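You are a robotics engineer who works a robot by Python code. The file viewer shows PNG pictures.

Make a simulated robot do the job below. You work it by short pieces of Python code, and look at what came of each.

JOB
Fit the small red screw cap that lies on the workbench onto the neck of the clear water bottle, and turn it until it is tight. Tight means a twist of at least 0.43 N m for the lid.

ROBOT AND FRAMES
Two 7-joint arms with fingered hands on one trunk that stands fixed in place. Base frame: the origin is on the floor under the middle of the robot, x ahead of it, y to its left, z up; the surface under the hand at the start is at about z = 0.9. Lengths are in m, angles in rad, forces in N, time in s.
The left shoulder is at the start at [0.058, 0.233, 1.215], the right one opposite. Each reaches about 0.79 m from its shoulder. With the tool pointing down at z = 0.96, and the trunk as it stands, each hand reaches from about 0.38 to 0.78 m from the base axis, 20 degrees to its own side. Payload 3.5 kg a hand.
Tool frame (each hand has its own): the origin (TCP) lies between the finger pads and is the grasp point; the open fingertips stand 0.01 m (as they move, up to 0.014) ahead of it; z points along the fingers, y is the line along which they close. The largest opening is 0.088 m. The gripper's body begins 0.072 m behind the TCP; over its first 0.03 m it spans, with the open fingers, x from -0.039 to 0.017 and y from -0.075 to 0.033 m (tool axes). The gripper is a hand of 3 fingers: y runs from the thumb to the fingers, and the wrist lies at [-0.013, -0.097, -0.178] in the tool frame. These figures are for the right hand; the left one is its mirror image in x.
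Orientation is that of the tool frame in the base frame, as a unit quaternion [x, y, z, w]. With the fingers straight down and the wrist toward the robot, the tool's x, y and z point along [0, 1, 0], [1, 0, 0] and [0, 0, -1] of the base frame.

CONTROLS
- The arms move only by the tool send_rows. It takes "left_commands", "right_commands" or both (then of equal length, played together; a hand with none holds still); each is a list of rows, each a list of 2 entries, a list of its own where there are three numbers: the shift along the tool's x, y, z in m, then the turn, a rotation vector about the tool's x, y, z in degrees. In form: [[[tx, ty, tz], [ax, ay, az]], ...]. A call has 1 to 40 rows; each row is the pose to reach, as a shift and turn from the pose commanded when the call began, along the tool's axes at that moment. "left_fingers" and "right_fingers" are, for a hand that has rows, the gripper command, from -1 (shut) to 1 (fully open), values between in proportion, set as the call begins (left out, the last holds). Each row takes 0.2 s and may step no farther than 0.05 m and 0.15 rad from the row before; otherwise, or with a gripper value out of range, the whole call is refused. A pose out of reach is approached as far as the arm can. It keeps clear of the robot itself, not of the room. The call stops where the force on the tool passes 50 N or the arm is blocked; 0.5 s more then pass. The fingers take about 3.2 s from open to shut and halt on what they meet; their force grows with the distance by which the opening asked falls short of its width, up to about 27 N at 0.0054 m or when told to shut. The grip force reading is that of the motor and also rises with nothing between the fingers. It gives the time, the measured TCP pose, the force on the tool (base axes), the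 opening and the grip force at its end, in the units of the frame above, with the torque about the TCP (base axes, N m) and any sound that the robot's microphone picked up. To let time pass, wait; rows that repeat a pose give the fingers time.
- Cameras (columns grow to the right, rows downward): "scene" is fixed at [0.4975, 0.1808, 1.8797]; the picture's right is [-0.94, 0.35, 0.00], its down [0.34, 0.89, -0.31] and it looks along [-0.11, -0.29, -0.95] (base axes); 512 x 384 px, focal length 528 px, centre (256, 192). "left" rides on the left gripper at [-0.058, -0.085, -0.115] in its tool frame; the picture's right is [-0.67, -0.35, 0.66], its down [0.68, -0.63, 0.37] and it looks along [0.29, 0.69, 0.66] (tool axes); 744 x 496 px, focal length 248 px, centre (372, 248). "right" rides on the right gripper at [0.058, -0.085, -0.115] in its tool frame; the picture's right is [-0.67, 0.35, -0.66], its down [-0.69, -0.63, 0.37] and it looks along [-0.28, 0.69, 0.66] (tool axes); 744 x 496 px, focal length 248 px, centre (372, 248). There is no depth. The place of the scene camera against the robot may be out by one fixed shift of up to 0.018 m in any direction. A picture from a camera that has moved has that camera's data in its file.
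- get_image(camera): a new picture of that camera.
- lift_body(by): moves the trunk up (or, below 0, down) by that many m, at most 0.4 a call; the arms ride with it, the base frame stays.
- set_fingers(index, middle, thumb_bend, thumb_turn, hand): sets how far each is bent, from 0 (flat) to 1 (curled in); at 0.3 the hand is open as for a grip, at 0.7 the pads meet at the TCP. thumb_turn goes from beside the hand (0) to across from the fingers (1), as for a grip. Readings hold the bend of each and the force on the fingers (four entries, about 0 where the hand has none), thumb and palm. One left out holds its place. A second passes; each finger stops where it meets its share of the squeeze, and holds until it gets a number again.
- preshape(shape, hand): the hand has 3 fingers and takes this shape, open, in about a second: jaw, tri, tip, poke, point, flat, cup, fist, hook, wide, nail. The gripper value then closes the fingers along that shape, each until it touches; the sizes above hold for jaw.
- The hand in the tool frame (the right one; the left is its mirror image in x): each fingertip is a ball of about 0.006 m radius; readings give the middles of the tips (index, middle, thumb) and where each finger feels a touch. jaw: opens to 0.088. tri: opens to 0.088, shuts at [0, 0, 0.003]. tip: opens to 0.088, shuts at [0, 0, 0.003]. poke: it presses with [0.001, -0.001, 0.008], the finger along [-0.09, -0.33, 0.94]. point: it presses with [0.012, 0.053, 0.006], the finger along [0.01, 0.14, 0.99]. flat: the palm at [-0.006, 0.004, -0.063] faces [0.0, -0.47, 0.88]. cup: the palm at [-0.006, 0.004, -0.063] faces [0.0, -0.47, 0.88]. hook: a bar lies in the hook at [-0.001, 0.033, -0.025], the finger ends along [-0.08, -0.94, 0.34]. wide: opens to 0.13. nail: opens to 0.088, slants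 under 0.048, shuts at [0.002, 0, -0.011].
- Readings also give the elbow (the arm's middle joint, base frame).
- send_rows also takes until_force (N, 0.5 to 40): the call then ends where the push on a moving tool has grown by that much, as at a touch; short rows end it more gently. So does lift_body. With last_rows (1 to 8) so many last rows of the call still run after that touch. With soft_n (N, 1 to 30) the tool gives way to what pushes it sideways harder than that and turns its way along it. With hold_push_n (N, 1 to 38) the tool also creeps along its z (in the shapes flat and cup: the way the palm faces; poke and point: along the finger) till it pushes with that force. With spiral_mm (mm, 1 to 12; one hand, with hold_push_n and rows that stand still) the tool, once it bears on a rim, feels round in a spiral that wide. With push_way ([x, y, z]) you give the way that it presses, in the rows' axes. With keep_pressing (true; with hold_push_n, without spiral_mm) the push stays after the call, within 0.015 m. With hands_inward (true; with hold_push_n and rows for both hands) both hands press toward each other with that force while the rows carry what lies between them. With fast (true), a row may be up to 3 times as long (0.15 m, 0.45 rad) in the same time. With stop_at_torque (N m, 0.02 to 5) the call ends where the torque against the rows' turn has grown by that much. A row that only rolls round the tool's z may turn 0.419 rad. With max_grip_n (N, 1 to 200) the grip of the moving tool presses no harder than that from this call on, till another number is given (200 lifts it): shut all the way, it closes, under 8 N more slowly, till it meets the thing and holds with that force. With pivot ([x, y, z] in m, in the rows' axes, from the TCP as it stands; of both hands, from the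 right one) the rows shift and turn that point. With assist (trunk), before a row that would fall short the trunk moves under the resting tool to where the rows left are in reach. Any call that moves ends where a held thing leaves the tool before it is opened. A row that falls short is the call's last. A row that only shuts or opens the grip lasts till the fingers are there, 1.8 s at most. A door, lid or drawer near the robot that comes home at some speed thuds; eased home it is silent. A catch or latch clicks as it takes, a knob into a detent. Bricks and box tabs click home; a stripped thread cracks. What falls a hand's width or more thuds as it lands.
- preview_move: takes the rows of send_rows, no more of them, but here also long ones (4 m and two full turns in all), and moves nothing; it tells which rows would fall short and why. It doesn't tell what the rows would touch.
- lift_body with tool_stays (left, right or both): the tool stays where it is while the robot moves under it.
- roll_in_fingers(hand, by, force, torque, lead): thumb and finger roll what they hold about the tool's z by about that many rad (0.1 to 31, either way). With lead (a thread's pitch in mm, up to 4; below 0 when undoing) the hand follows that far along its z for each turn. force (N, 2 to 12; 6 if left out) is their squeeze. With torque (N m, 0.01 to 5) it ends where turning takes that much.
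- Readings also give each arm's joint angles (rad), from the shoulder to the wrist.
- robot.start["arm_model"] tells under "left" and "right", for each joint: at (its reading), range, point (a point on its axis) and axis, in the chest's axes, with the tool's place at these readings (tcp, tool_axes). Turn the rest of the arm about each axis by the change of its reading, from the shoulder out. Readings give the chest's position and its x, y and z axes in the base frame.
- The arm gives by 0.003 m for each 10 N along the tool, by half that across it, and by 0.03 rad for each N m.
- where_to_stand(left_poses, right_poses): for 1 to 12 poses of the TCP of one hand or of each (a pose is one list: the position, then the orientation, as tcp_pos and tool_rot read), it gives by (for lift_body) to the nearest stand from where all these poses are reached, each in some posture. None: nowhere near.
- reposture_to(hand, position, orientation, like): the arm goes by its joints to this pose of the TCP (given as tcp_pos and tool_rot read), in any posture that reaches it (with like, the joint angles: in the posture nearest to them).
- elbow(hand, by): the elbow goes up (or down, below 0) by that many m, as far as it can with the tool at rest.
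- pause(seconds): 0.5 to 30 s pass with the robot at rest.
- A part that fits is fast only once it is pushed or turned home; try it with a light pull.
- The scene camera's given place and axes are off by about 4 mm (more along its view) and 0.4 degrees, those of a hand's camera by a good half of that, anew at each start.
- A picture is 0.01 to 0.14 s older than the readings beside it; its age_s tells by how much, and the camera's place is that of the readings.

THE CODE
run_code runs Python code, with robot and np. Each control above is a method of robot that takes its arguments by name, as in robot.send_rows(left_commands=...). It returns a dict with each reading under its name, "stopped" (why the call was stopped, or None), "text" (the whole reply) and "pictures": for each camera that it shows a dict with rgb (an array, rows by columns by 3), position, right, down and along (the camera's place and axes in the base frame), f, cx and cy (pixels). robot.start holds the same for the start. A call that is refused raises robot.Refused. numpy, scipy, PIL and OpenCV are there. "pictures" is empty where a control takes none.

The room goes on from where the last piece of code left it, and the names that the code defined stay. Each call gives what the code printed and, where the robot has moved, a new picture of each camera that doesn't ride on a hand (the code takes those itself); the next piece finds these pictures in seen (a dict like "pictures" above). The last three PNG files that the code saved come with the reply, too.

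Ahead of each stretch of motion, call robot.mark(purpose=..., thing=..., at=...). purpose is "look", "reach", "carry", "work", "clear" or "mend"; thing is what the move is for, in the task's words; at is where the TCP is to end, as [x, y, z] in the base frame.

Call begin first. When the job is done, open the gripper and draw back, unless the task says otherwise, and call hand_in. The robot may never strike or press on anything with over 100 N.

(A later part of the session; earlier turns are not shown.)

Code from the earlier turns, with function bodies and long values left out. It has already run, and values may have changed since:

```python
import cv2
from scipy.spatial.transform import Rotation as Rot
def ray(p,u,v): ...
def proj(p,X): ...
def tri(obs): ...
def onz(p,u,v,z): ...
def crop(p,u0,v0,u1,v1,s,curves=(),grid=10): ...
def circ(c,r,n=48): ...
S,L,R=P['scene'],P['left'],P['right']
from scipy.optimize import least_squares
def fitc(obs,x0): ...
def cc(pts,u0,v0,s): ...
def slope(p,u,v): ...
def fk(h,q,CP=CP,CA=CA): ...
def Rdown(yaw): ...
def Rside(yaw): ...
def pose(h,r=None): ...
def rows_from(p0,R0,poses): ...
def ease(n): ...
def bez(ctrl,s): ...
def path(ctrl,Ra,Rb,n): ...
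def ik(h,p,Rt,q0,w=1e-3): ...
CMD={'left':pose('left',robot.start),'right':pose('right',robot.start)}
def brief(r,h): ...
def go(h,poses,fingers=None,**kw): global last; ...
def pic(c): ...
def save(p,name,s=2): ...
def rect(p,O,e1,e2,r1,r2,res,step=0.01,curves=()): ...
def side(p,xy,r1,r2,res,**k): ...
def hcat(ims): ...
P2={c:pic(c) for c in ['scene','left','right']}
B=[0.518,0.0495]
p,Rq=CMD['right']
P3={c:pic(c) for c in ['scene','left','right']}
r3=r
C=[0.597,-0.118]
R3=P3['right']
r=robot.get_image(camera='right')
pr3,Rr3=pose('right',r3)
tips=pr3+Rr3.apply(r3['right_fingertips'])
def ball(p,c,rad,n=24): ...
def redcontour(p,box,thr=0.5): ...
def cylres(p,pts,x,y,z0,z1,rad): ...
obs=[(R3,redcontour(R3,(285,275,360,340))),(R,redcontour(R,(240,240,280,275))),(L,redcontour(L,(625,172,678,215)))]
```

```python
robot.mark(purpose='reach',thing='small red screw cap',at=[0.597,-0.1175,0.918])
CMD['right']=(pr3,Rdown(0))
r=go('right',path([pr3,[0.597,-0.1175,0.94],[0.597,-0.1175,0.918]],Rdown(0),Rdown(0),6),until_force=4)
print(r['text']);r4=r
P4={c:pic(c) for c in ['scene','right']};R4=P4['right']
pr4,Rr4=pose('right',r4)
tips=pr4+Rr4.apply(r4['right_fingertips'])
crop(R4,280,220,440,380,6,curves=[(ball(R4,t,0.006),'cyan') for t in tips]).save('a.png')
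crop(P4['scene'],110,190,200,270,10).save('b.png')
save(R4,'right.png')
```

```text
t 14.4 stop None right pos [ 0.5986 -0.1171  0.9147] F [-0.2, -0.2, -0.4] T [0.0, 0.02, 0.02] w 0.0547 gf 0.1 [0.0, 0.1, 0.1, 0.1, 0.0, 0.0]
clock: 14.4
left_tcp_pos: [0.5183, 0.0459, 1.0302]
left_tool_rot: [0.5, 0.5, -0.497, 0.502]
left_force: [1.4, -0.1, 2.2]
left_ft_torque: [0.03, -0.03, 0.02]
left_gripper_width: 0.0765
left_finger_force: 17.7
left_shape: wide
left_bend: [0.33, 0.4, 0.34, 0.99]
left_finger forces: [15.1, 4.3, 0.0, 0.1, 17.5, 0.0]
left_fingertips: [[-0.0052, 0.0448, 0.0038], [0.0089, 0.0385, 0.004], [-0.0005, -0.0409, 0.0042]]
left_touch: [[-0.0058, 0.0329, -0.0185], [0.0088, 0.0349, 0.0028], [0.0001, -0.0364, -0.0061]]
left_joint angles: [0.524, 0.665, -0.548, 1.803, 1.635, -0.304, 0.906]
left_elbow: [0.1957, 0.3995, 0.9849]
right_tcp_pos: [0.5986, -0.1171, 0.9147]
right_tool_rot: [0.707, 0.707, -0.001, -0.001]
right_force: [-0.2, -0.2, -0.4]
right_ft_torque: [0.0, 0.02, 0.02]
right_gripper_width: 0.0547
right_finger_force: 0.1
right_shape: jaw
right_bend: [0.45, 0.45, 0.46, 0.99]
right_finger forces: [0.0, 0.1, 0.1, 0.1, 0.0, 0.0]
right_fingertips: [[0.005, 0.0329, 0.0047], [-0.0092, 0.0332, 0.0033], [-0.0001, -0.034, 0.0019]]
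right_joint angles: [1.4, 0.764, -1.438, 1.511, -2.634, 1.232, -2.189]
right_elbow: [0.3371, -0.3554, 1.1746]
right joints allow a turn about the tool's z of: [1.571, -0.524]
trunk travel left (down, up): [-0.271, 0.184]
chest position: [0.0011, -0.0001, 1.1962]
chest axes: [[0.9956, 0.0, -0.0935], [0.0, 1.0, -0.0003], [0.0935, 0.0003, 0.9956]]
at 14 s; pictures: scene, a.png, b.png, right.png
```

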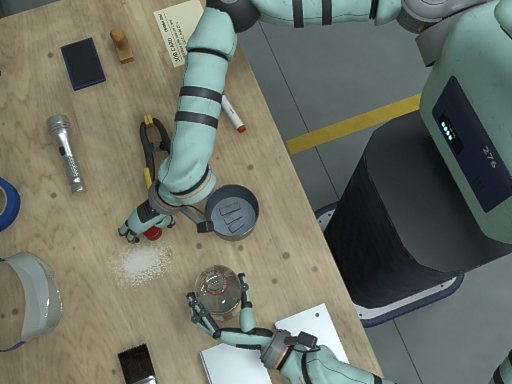

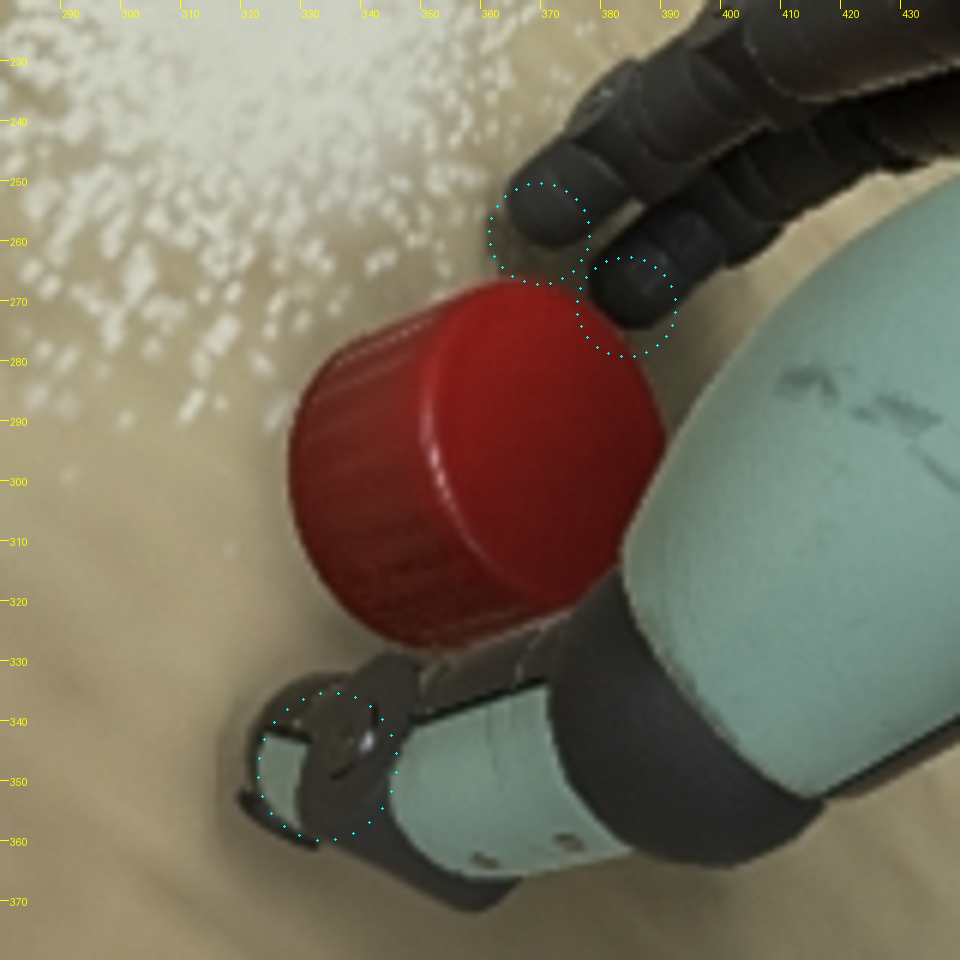

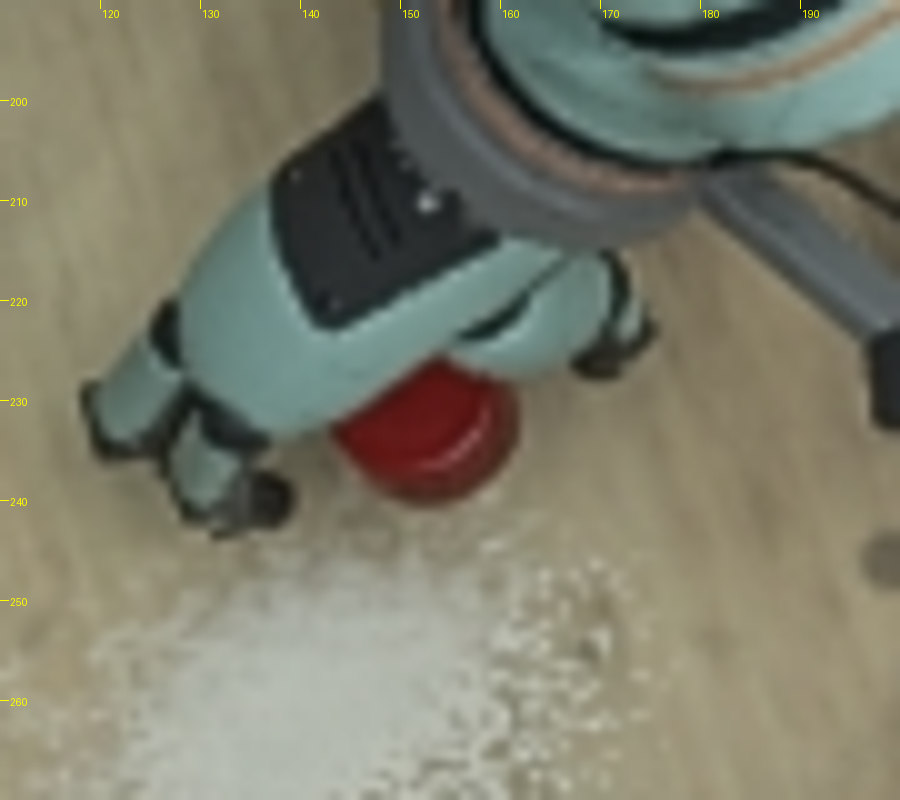

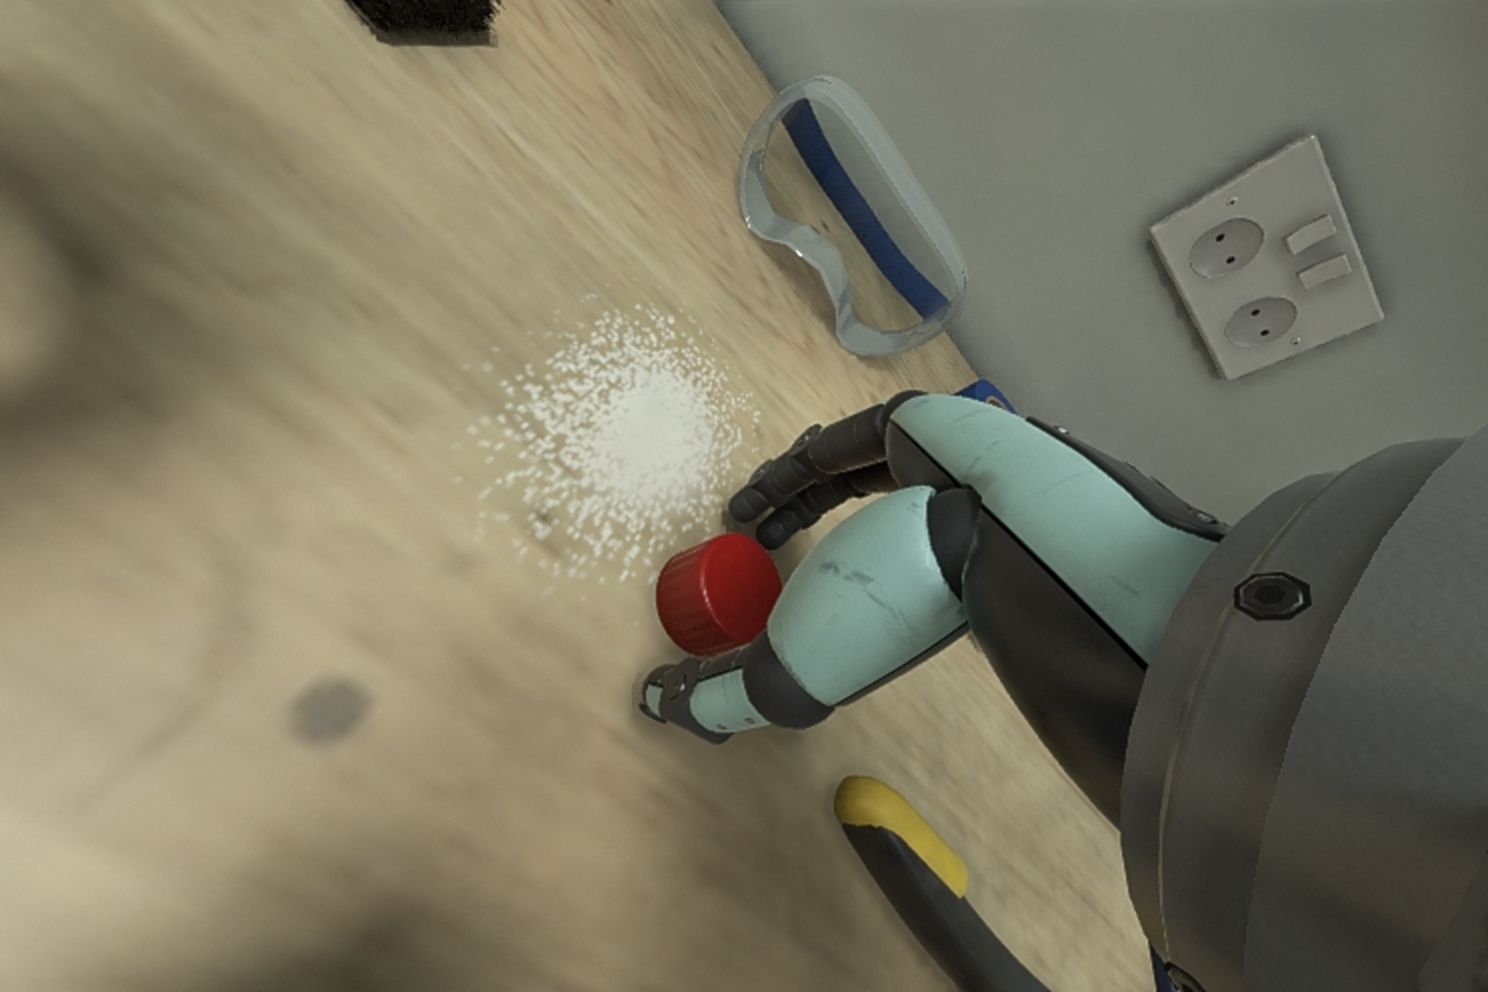

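```python
p0r,R0r=pose('right',robot.start)
def camM(p): return np.stack([p['right'],p['down'],p['along']],1)
CT={'right':(R0r.inv().apply(R['position']-p0r),R0r.inv().as_matrix()@camM(R))}
def tcp_of(p,h='right'):
    t,M=CT[h];Rt=Rot.from_matrix(camM(p)@M.T);return p['position']-Rt.apply(t),Rt
print(CT['right'][0],tcp_of(R3)[0],tcp_of(R4)[0])
R4b=pic('right');print(tcp_of(R4b)[0],(Rdown(0).inv()*tcp_of(R4b)[1]).as_rotvec(degrees=True))
c4=cc([(288,470),(295,410),(330,358),(400,320),(470,285),(520,276),(570,292),(620,340),(655,400),(560,606),(500,632),(430,649),(380,636),(330,592),(298,530)],280,220,6)
c3=cc([(91,540),(100,485),(135,438),(190,408),(240,383),(285,374),(340,392),(385,435),(412,510),(395,585),(350,630),(290,655),(220,677),(170,668),(120,625),(98,580)],280,220,6)
ob=[(R3,c3),(R4,c4)]
s=least_squares(lambda x:np.concatenate([cylres(p,pts,*(x/1000)) for p,pts in ob]),[597,-118,905,924,16],diff_step=1e-3,loss='soft_l1',f_scale=0.3)
print(np.round(s.x,1),np.std(s.fun))
print('knot',tri([(R3,161,354.5),(R4,165,355.5)]),tri([(R,202.3,265.6),(R4,165,355.5)]))
print('spot',tri([(R3,247,277),(R4,272,260)]))
for z0 in [900,903,906]:
    s=least_squares(lambda x:cylres(*ob[1],x[0]/1000,x[1]/1000,z0/1000,x[2]/1000,x[3]/1000),[597,-118,924,16],diff_step=1e-3,loss='soft_l1',f_scale=0.3)
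    print(z0,np.round(s.x,1),np.std(s.fun))
S4=P4['scene'];pt,Rt=tcp_of(R4);tips=pt+Rt.apply(r4['right_fingertips'])
print(tips)
print('scene index',onz(S4,136.5,240,tips[0][2]),'thumb',onz(S4,170,225,tips[2][2]),'cap',onz(S4,151.1,229.6,0.924),onz(S4,153,231.6,0.902))
```

```text
[ 0.05836421 -0.08516421 -0.11599722] [ 0.59631048 -0.1172762   0.96081917] [ 0.59901181 -0.11526769  0.91506978]
[ 0.59901181 -0.11526769  0.91506978] [ 0.12936841  0.23758585 -0.00985276]
[ 600.2 -118.   900.9  923.5   16.9] 0.5577661614642307
knot (array([ 0.53538068, -0.06085183,  0.80702848]), [array([-0.6,  0.7]), array([ 0.7, -0.8])]) (array([ 0.52649814, -0.06044694,  0.90258958]), [array([-0.7, -0.2]), array([3.6, 0.4])])
spot (array([ 0.58924613, -0.0640416 ,  0.89513655]), [array([0.1, 0.1]), array([-0.1, -0.1])])
900 [ 601.  -118.4  922.4   17.3] 0.49624424009571194
903 [ 599.  -117.   924.9   16.9] 0.496139741889989
906 [ 597.  -115.6  927.4   16.5] 0.49607494191909485
[[ 0.63190027 -0.11024243  0.9103163 ]
 [ 0.63220581 -0.12444806  0.91165672]
 [ 0.56500762 -0.11536582  0.91324615]]
scene index [ 0.62824692 -0.10800644  0.9103163 ] thumb [ 0.56031029 -0.11255941  0.91324615] cap [ 0.59525852 -0.11332673  0.924     ] [ 0.59528353 -0.11506801  0.902     ]
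at 14 s; pictures: none, as the robot has not moved
```

```python
robot.mark(purpose='reach',thing='small red screw cap',at=[0.599,-0.116,0.915])
CMD['right']=(np.array([0.5995,-0.1166,0.913]),Rdown(0))
r=go('right',[CMD['right']],fingers=-1,max_grip_n=12)
print(r['text']);r5=r
P5={c:pic(c) for c in ['scene','right','left']};R5=P5['right']
pt,Rt=tcp_of(R5);tips=pt+Rt.apply(r5['right_fingertips']);print(pt)
hcat([crop(R5,300,230,420,370,6,curves=[(ball(R5,t,0.006),'cyan') for t in tips]),side(R5,[0.6,-0.118],(-0.03,0.03),(0.86,0.98),0.00015)]).save('a.png')
```

```text
t 16.5 stop None right pos [ 0.5985 -0.1171  0.9151] F [0.1, -0.6, -0.4] T [0.01, 0.0, -0.01] w 0.0264 gf 8.5 [4.5, 3.5, 0.0, 0.0, 8.1, 0.1]
clock: 16.5
left_tcp_pos: [0.5183, 0.0459, 1.0302]
left_tool_rot: [0.5, 0.5, -0.497, 0.502]
left_force: [1.5, -0.1, 1.9]
left_mean force: [1.36, 0.07, 2.29]
left_ft_torque: [0.02, -0.02, 0.0]
left_gripper_width: 0.0765
left_finger_force: 18.0
left_shape: wide
left_bend: [0.33, 0.4, 0.34, 0.99]
left_finger forces: [15.1, 4.2, 0.1, 0.0, 17.4, 0.0]
left_fingertips: [[-0.0052, 0.0448, 0.0038], [0.0089, 0.0385, 0.004], [-0.0005, -0.0409, 0.0042]]
left_touch: [[-0.0058, 0.0328, -0.0189], [0.0086, 0.0356, 0.0031], [0.0001, -0.0362, -0.0057]]
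left_joint angles: [0.524, 0.663, -0.546, 1.803, 1.635, -0.304, 0.904]
left_elbow: [0.1957, 0.3995, 0.9849]
right_tcp_pos: [0.5985, -0.1171, 0.9151]
right_tool_rot: [0.707, 0.707, -0.001, -0.001]
right_force: [0.1, -0.6, -0.4]
right_mean force: [0.17, 0.1, -0.04]
right_ft_torque: [0.01, 0.0, -0.01]
right_gripper_width: 0.0264
right_finger_force: 8.5
right_shape: jaw
right_bend: [0.6, 0.59, 0.56, 1.0]
right_finger forces: [4.5, 3.5, 0.0, 0.0, 8.1, 0.1]
right_fingertips: [[0.0057, 0.0173, 0.0027], [-0.0084, 0.0183, 0.0034], [-0.0004, -0.0235, 0.0031]]
right_touch: [[0.0054, 0.0141, 0.0033], [-0.0094, 0.0136, 0.0029], [-0.0012, -0.018, 0.003]]
right_joint angles: [1.4, 0.766, -1.438, 1.513, -2.634, 1.232, -2.189]
right_elbow: [0.3354, -0.3512, 1.1693]
right joints allow a turn about the tool's z of: [1.571, -0.524]
trunk travel left (down, up): [-0.271, 0.184]
chest position: [0.001, -0.0001, 1.1962]
chest axes: [[0.9956, 0.0, -0.0934], [0.0, 1.0, -0.0003], [0.0934, 0.0003, 0.9956]]
[ 0.59894312 -0.11533508  0.91547642]
cam [ 0.514  -0.0575  1.0319] dist 0.1051 e1 [-0.575 -0.818  0.   ]
at 17 s; pictures: scene, a.png
```

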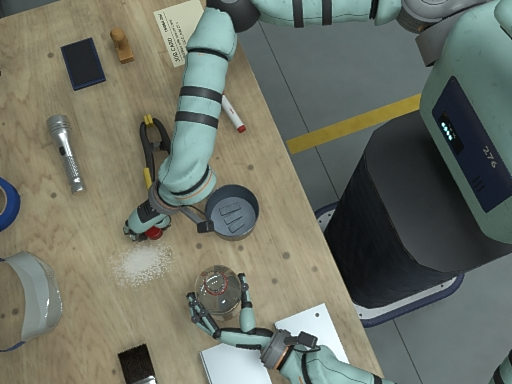

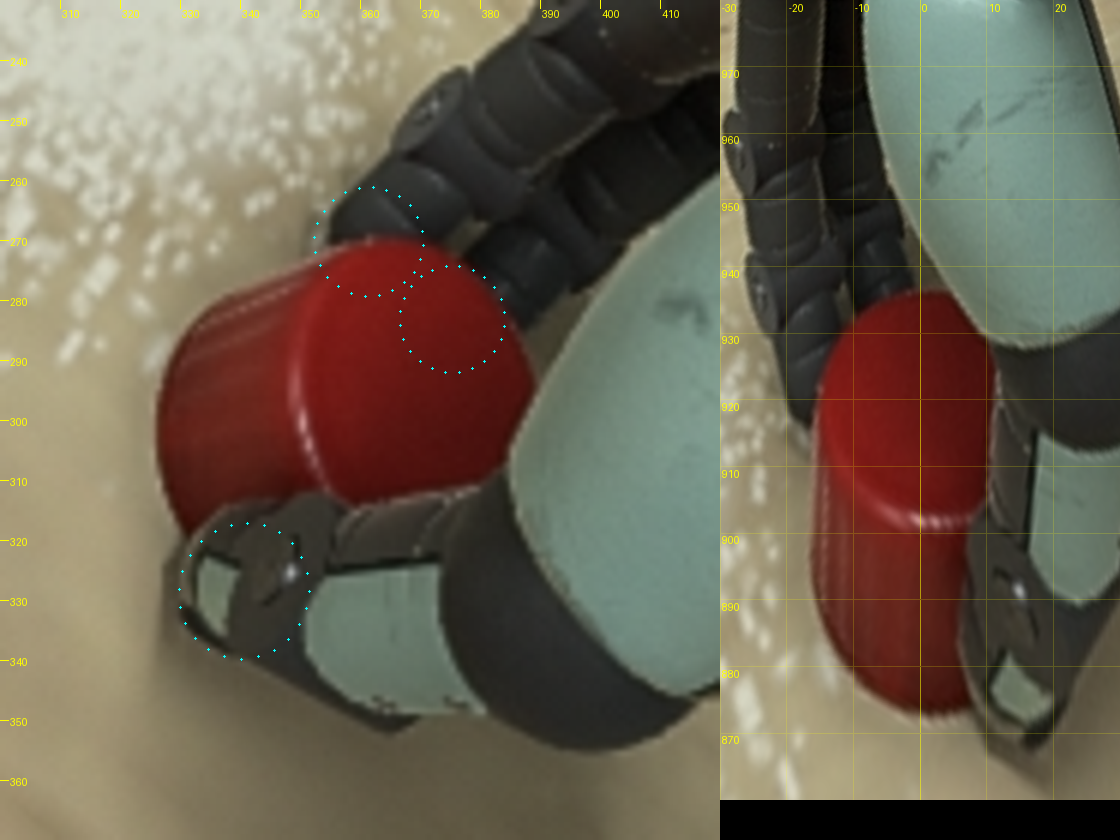

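```python
capT=np.array([-0.0025,-0.0023,0.0])
Y0=36
tgt=np.array([0.5168,0.0488,1.168])-Rdown(Y0).apply(capT)
p,Rq=CMD['right']
pp=path([p,[0.60,-0.12,1.08],[0.59,-0.10,1.22],tgt+[0,0,0.045],tgt],Rq,Rdown(Y0),16)
for a,b in pp: print(np.round(a,3),round(np.linalg.norm(a[:2]-B),3))
print(robot.preview_move(right_commands=rows_from(p,Rq,pp))['text'])
```

```text
[ 0.6   -0.117  0.932] 0.185
[ 0.599 -0.117  0.958] 0.185
[ 0.599 -0.116  0.99 ] 0.184
[ 0.597 -0.112  1.027] 0.18
[ 0.593 -0.106  1.065] 0.172
[ 0.588 -0.095  1.102] 0.16
[ 0.58  -0.079  1.135] 0.142
[ 0.57  -0.058  1.161] 0.12
[ 0.559 -0.035  1.179] 0.094
[ 0.548 -0.012  1.189] 0.068
[0.537 0.01  1.193] 0.044
[0.529 0.028 1.191] 0.024
[0.523 0.041 1.186] 0.01
[0.519 0.048 1.179] 0.002
[0.518 0.051 1.173] 0.002
[0.517 0.052 1.168] 0.003
every row is in reach
right fingertips at the last pose, as now bent (base frame): [[0.526, 0.067, 1.168], [0.536, 0.056, 1.168], [0.497, 0.039, 1.168]]
at 17 s; pictures: scene
```

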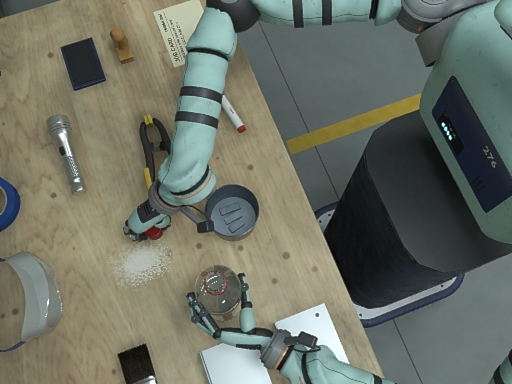

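```python
robot.mark(purpose='carry',thing='small red screw cap',at=[float(tgt[0]),float(tgt[1]),1.145])
r=go('right',pp);r6=r
print(r['text'])
```

```text
t 20.6 stop None right pos [0.5155 0.0537 1.1698] F [0.2, 0.9, 0.4] T [0.0, -0.01, -0.01] w 0.0268 gf 7.8 [5.3, 3.7, 0.1, 0.1, 8.7, 0.1]
clock: 20.6
left_tcp_pos: [0.5181, 0.0461, 1.0302]
left_tool_rot: [0.5, 0.5, -0.498, 0.502]
left_force: [0.7, 0.0, 3.4]
left_ft_torque: [0.02, 0.03, 0.0]
left_gripper_width: 0.0766
left_finger_force: 17.8
left_shape: wide
left_bend: [0.33, 0.4, 0.34, 0.99]
left_finger forces: [13.0, 4.7, 0.1, 0.1, 16.3, 0.0]
left_fingertips: [[-0.0051, 0.0461, 0.0031], [0.0089, 0.0385, 0.004], [-0.0004, -0.0405, 0.0042]]
left_touch: [[-0.0056, 0.0328, -0.0194], [0.0091, 0.0355, 0.0026], [-0.0008, -0.0367, -0.0053]]
left_joint angles: [0.525, 0.667, -0.548, 1.805, 1.63, -0.304, 0.915]
left_elbow: [0.1949, 0.4001, 0.9834]
right_tcp_pos: [0.5155, 0.0537, 1.1698]
right_tool_rot: [0.455, 0.89, 0.0, 0.001]
right_force: [0.2, 0.9, 0.4]
right_ft_torque: [0.0, -0.01, -0.01]
right_gripper_width: 0.0268
right_finger_force: 7.8
right_shape: jaw
right_bend: [0.59, 0.59, 0.56, 1.0]
right_finger forces: [5.3, 3.7, 0.1, 0.1, 8.7, 0.1]
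right_fingertips: [[0.0043, 0.0179, 0.0028], [-0.0084, 0.0183, 0.0034], [0.0012, -0.0221, 0.0024]]
right_touch: [[0.0042, 0.014, 0.0032], [-0.0091, 0.0142, 0.0034], [-0.0001, -0.0187, 0.0021]]
right_joint angles: [1.881, 0.66, -1.236, 1.546, -2.105, 1.417, -2.803]
right_elbow: [0.342, -0.2787, 1.3101]
right joints allow a turn about the tool's z of: [1.745, -0.175]
trunk travel left (down, up): [-0.271, 0.184]
chest position: [0.0009, 0.0003, 1.1958]
chest axes: [[0.9956, -0.0001, -0.0935], [0.0, 1.0, -0.0006], [0.0935, 0.0006, 0.9956]]
at 21 s; pictures: scene
```

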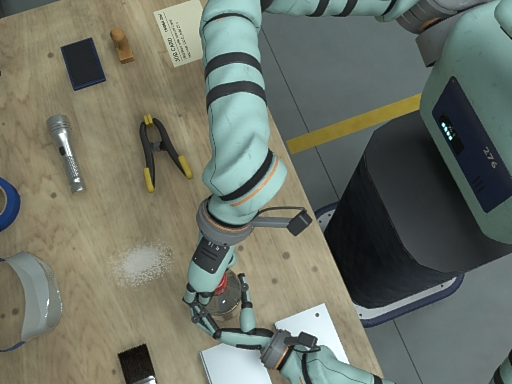

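```python
def look(Bxy=(0.5168,0.0488),name='a.png'):
    Q={c:pic(c) for c in ['scene','right','left']}
    print('tcp by cam',np.round(tcp_of(Q['right'])[0],4))
    hcat([side(Q['left'],Bxy,(-0.035,0.035),(1.09,1.20),0.0001,step=0.005),side(Q['right'],Bxy,(-0.035,0.035),(1.09,1.20),0.0001,step=0.005)]).save(name)
    return Q
P6=look()
save(P6['left'],'left.png');save(P6['right'],'right.png')
```

```text
tcp by cam [0.5165 0.0534 1.1705]
cam [0.4301 0.1609 1.0894] dist 0.1417 e1 [-0.791 -0.612  0.   ]
cam [0.413  0.0507 1.2862] dist 0.1038 e1 [-0.018 -1.     0.   ]
at 21 s; pictures: a.png, left.png, right.png
```

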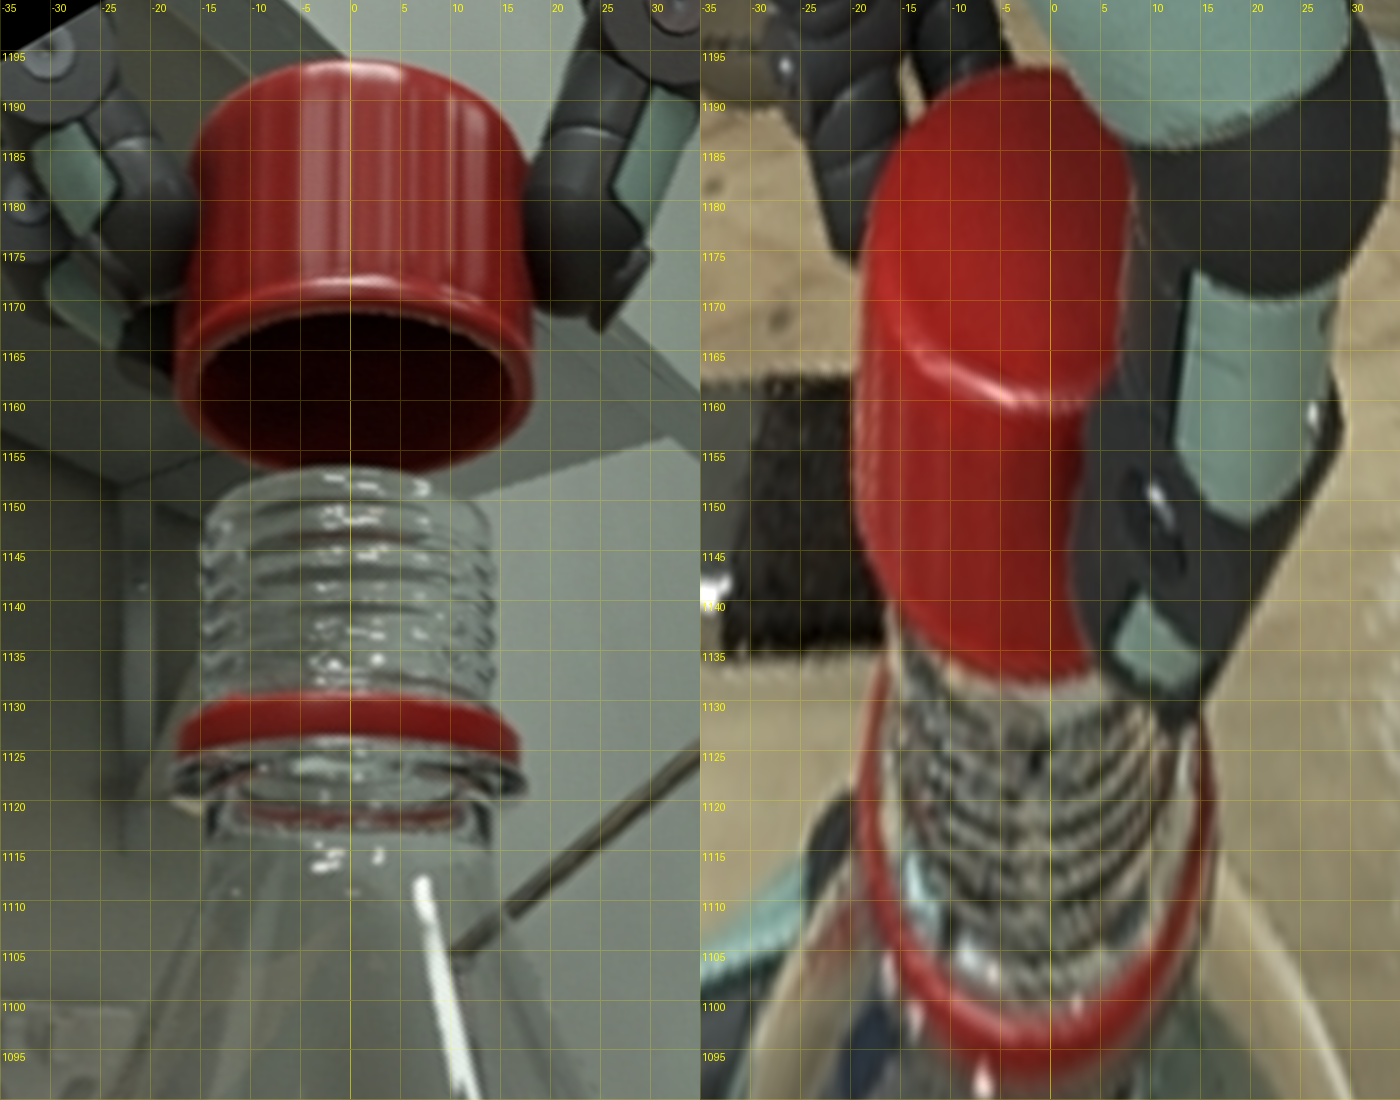

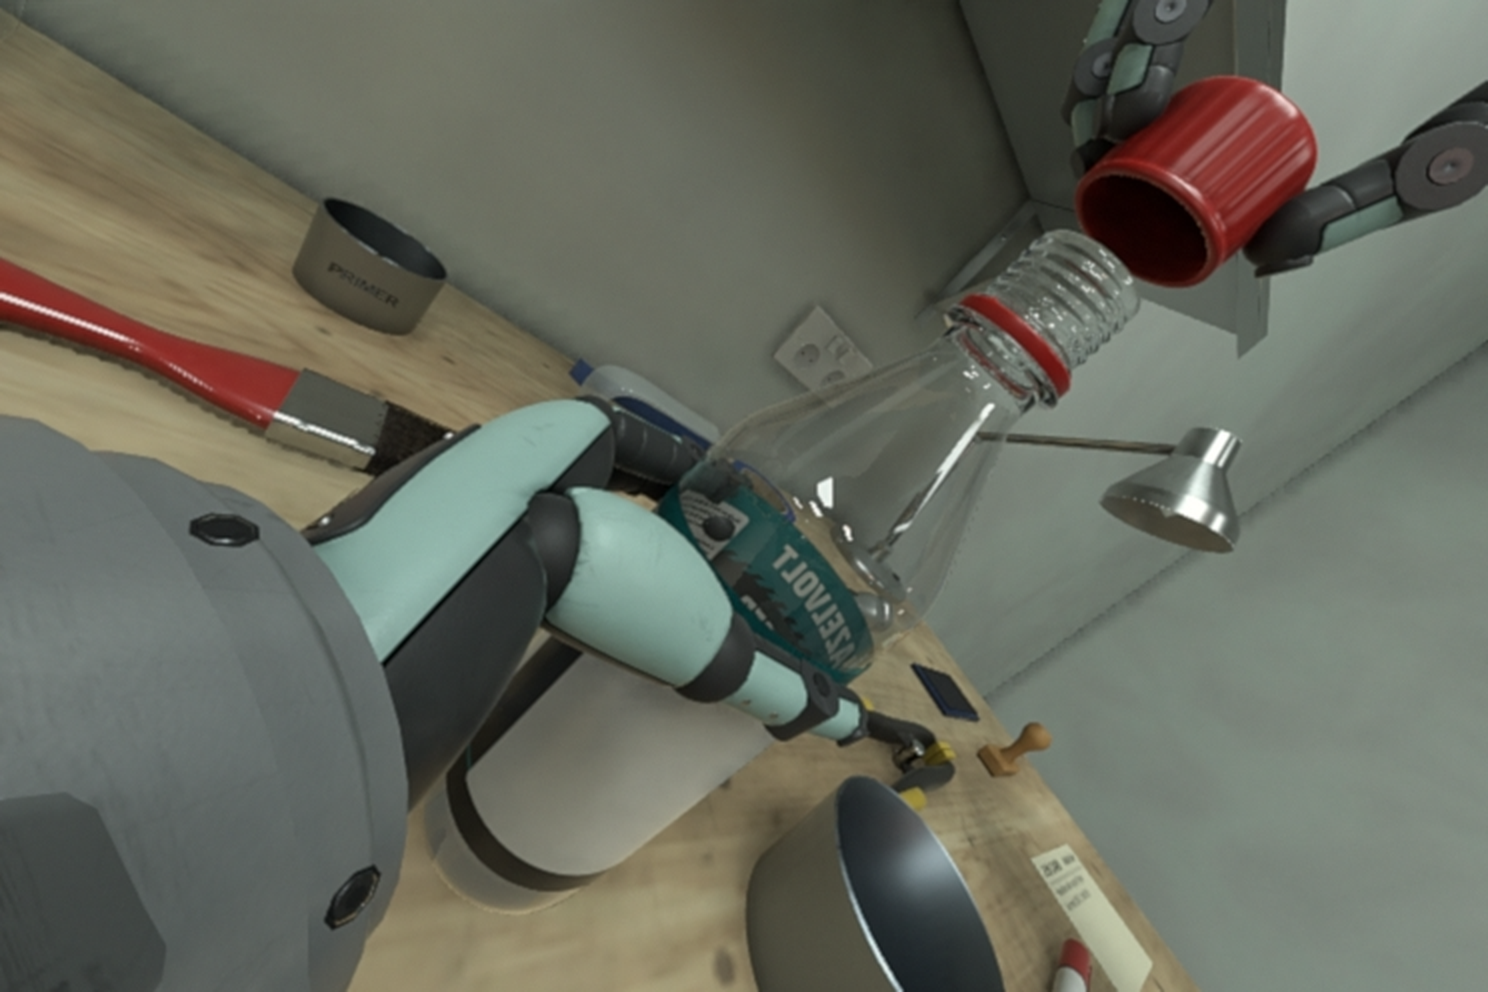

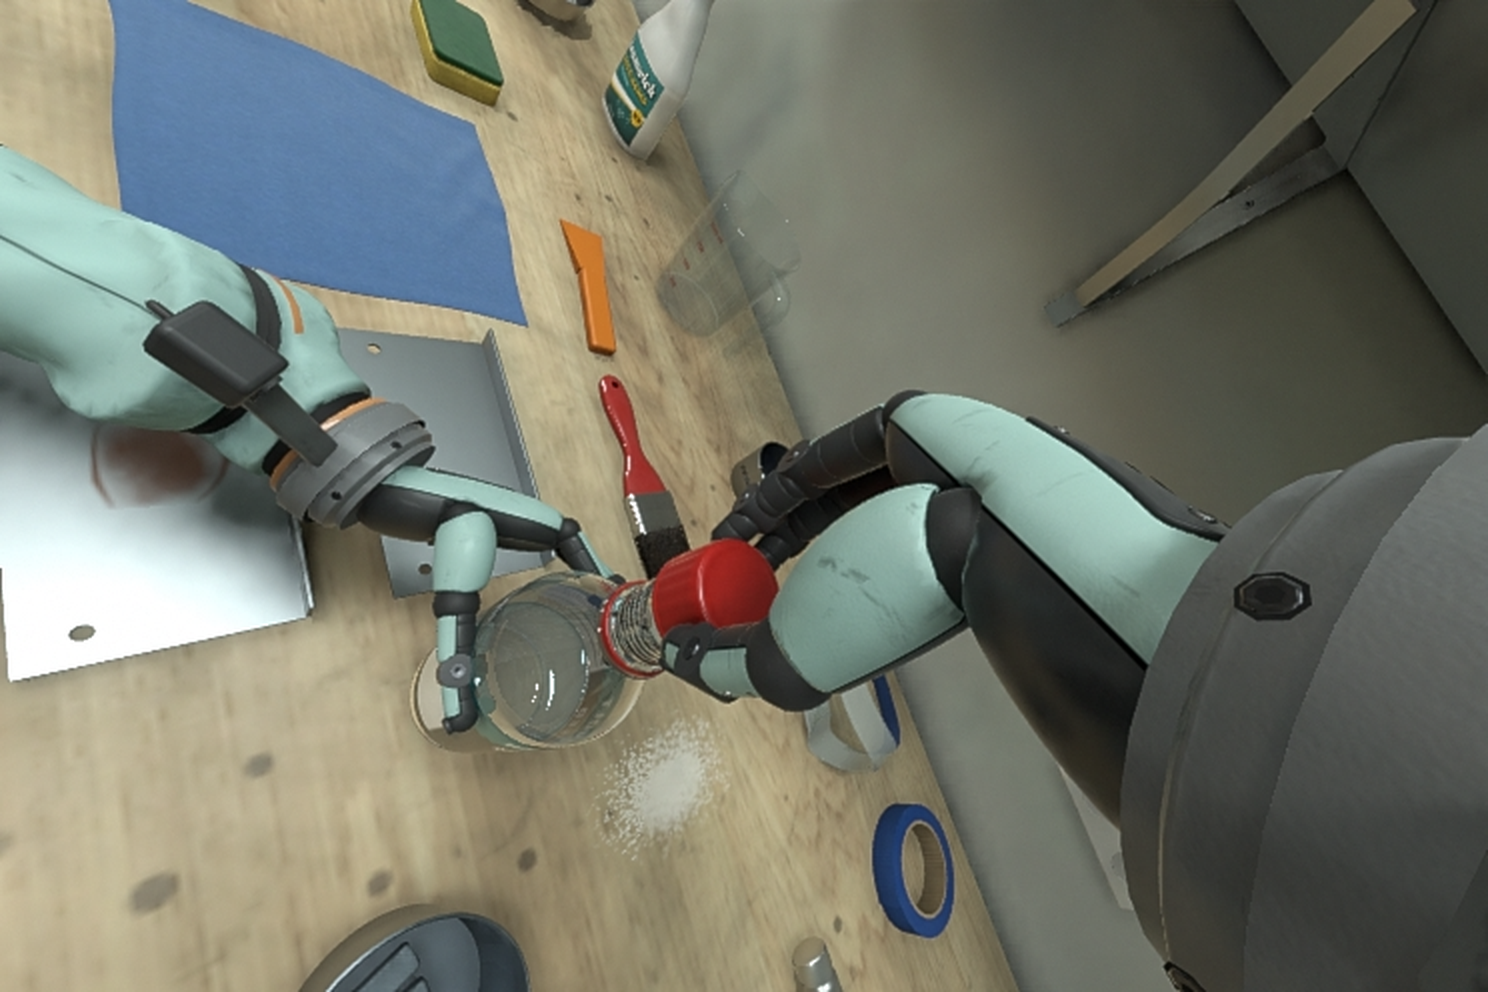

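```python
p,Rq=CMD['right']
p1=p+[0.0012,-0.0006,0]
robot.mark(purpose='carry',thing='small red screw cap',at=[float(p1[0]),float(p1[1]),1.14])
dz=[0.005,0.010]+list(np.arange(0.0125,0.036,0.0025))
r=go('right',[(p1-[0,0,d],Rq) for d in dz],until_force=3);r7=r
print(r['text'])
P7=look()
```

```text
t 23.4 stop stopped in row 12 (right hand): the force on the tool changed by as much as was asked; the commanded pose now lies on the row's line, as far along as the tool got right pos [0.517  0.0523 1.1429] F [0.6, 3.0, 1.4] T [-0.01, -0.02, 0.02] w 0.0255 gf 12.2 [8.1, 5.2, 0.0, 0.0, 11.2, 0.1]
clock: 23.4
left_tcp_pos: [0.518, 0.046, 1.0301]
left_tool_rot: [0.5, 0.5, -0.498, 0.502]
left_force: [-0.3, -1.7, 2.7]
left_ft_torque: [0.02, 0.03, -0.03]
left_gripper_width: 0.0769
left_finger_force: 17.9
left_shape: wide
left_bend: [0.33, 0.4, 0.35, 0.99]
left_finger forces: [10.6, 5.0, 0.1, 0.0, 15.7, 0.0]
left_fingertips: [[-0.0051, 0.0461, 0.0031], [0.0084, 0.0395, 0.0036], [-0.0004, -0.0405, 0.0042]]
left_touch: [[-0.0064, 0.0329, -0.0197], [0.0089, 0.0351, 0.0024], [0.0004, -0.0362, -0.0055]]
left_joint angles: [0.527, 0.667, -0.55, 1.805, 1.627, -0.302, 0.916]
left_elbow: [0.1949, 0.4001, 0.9834]
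right_tcp_pos: [0.517, 0.0523, 1.1429]
right_tool_rot: [0.454, 0.891, 0.001, 0.002]
right_force: [0.6, 3.0, 1.4]
right_ft_torque: [-0.01, -0.02, 0.02]
right_gripper_width: 0.0255
right_finger_force: 12.2
right_shape: jaw
right_bend: [0.59, 0.58, 0.56, 1.0]
right_finger forces: [8.1, 5.2, 0.0, 0.0, 11.2, 0.1]
right_fingertips: [[0.0035, 0.0176, 0.004], [-0.0095, 0.0185, 0.004], [-0.0003, -0.0223, 0.0019]]
right_touch: [[0.0034, 0.0146, 0.0035], [-0.0077, 0.0151, 0.0043], [-0.0007, -0.0181, 0.0027]]
right_joint angles: [1.834, 0.66, -1.258, 1.581, -2.142, 1.372, -2.758]
right_elbow: [0.3444, -0.2844, 1.293]
right joints allow a turn about the tool's z of: [1.745, -0.175]
trunk travel left (down, up): [-0.271, 0.184]
chest position: [0.0008, 0.0009, 1.1947]
chest axes: [[0.9956, -0.0001, -0.0934], [0.0, 1.0, -0.0008], [0.0934, 0.0008, 0.9956]]
stopped in row 12 (right hand): the force on the tool changed by as much as was asked; the commanded pose now lies on the row's line, as far along as the tool got
tcp by cam [0.5172 0.0527 1.1414]
cam [0.4299 0.1607 1.0893] dist 0.1417 e1 [-0.79  -0.613  0.   ]
cam [0.4138 0.0496 1.2572] dist 0.103 e1 [-0.008 -1.     0.   ]
at 23 s; pictures: scene, a.png
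```

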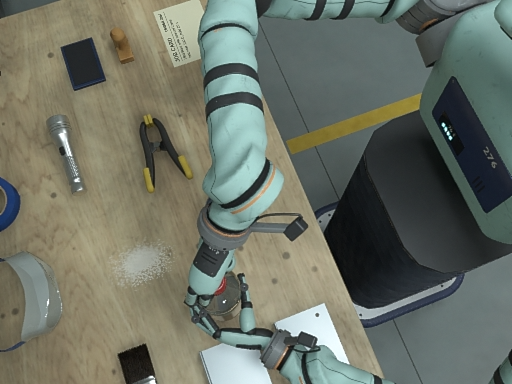

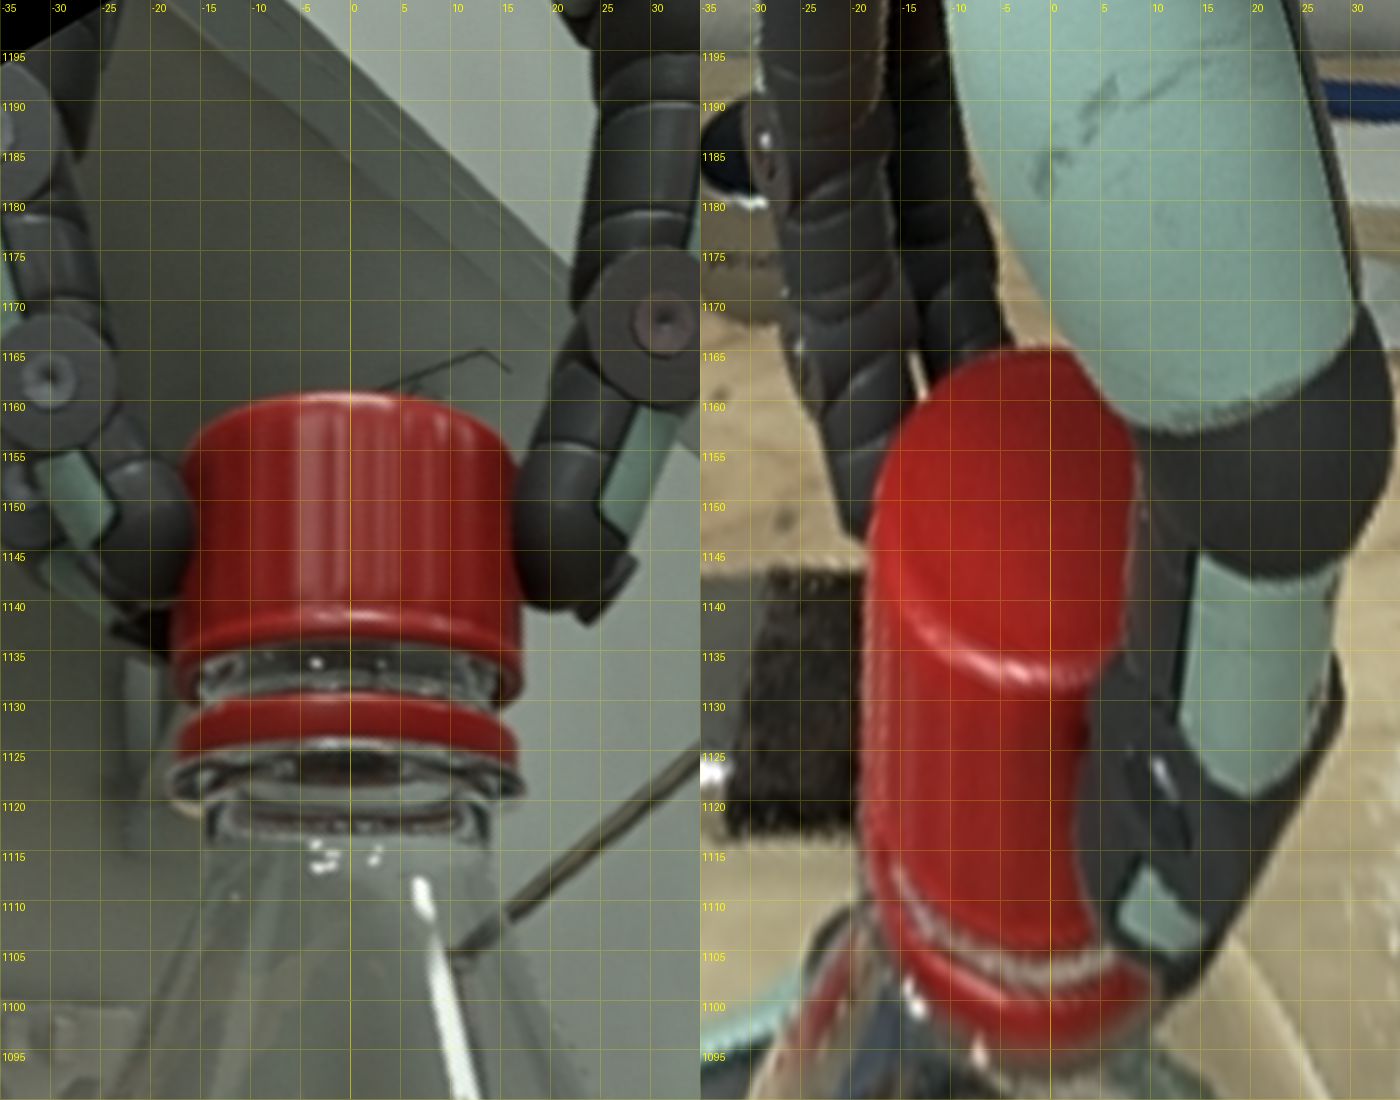

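```python
piv=[-0.0027,-0.002,0.0]
robot.mark(purpose='work',thing='small red screw cap',at=[0.520,0.048,1.14])
rows=[[[0,0,0],[0,0,float(100*s)]] for s in np.r_[0.05,0.12,np.linspace(0.2,0.88,9),0.95,1.0]]
print(robot.preview_move(right_commands=rows)['text'])
r=robot.send_rows(right_commands=rows,pivot=piv,hold_push_n=3,stop_at_torque=0.25);last=r8=r
print(r['text'])
P8=look()
```

```text
every row is in reach
right fingertips at the last pose, as now bent (base frame): [[0.529, 0.037, 1.139], [0.517, 0.031, 1.139], [0.507, 0.071, 1.141]]
clock: 26.6
left_tcp_pos: [0.5177, 0.0439, 1.0293]
left_tool_rot: [0.5, 0.5, -0.498, 0.502]
left_force: [-1.3, -2.7, 3.2]
left_ft_torque: [0.05, 0.05, -0.02]
left_gripper_width: 0.0769
left_finger_force: 17.9
left_shape: wide
left_bend: [0.33, 0.4, 0.35, 0.99]
left_finger forces: [10.1, 5.0, 0.1, 0.0, 16.7, 0.0]
left_fingertips: [[-0.0051, 0.0461, 0.0031], [0.0084, 0.0395, 0.0036], [-0.0004, -0.0405, 0.0042]]
left_touch: [[-0.0062, 0.0336, -0.0195], [0.009, 0.0357, 0.0032], [-0.0005, -0.0367, -0.0049]]
left_joint angles: [0.527, 0.665, -0.552, 1.803, 1.625, -0.302, 0.916]
left_elbow: [0.1959, 0.3965, 0.9873]
right_tcp_pos: [0.5211, 0.0478, 1.1417]
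right_tool_rot: [0.975, 0.223, -0.001, -0.001]
right_force: [1.8, 2.0, 1.7]
right_ft_torque: [0.01, 0.04, 0.07]
right_gripper_width: 0.0255
right_finger_force: 11.8
right_shape: jaw
right_bend: [0.59, 0.59, 0.56, 1.0]
right_finger forces: [7.1, 4.5, 0.0, 0.0, 12.6, 0.0]
right_fingertips: [[0.0039, 0.0166, 0.0033], [-0.0089, 0.0182, 0.004], [-0.0003, -0.0223, 0.0019]]
right_touch: [[0.0041, 0.0139, 0.003], [-0.0081, 0.0157, 0.0036], [0.0003, -0.0183, 0.0027]]
right_joint angles: [2.189, 0.157, -1.723, 0.908, -2.257, 2.318, -1.834]
right_elbow: [0.3094, -0.1135, 1.3383]
right joints allow a turn about the tool's z of: [0.0, -1.92]
trunk travel left (down, up): [-0.271, 0.184]
chest position: [-0.0002, 0.0019, 1.1941]
chest axes: [[0.9957, -0.0001, -0.0931], [0.0, 1.0, -0.0014], [0.0931, 0.0014, 0.9957]]
tcp by cam [0.5214 0.0489 1.1402]
cam [0.4319 0.1602 1.0883] dist 0.1401 e1 [-0.795 -0.606  0.   ]
cam [0.5369 0.1508 1.2564] dist 0.104 e1 [-0.981  0.193  0.   ]
at 27 s; pictures: scene, a.png
```

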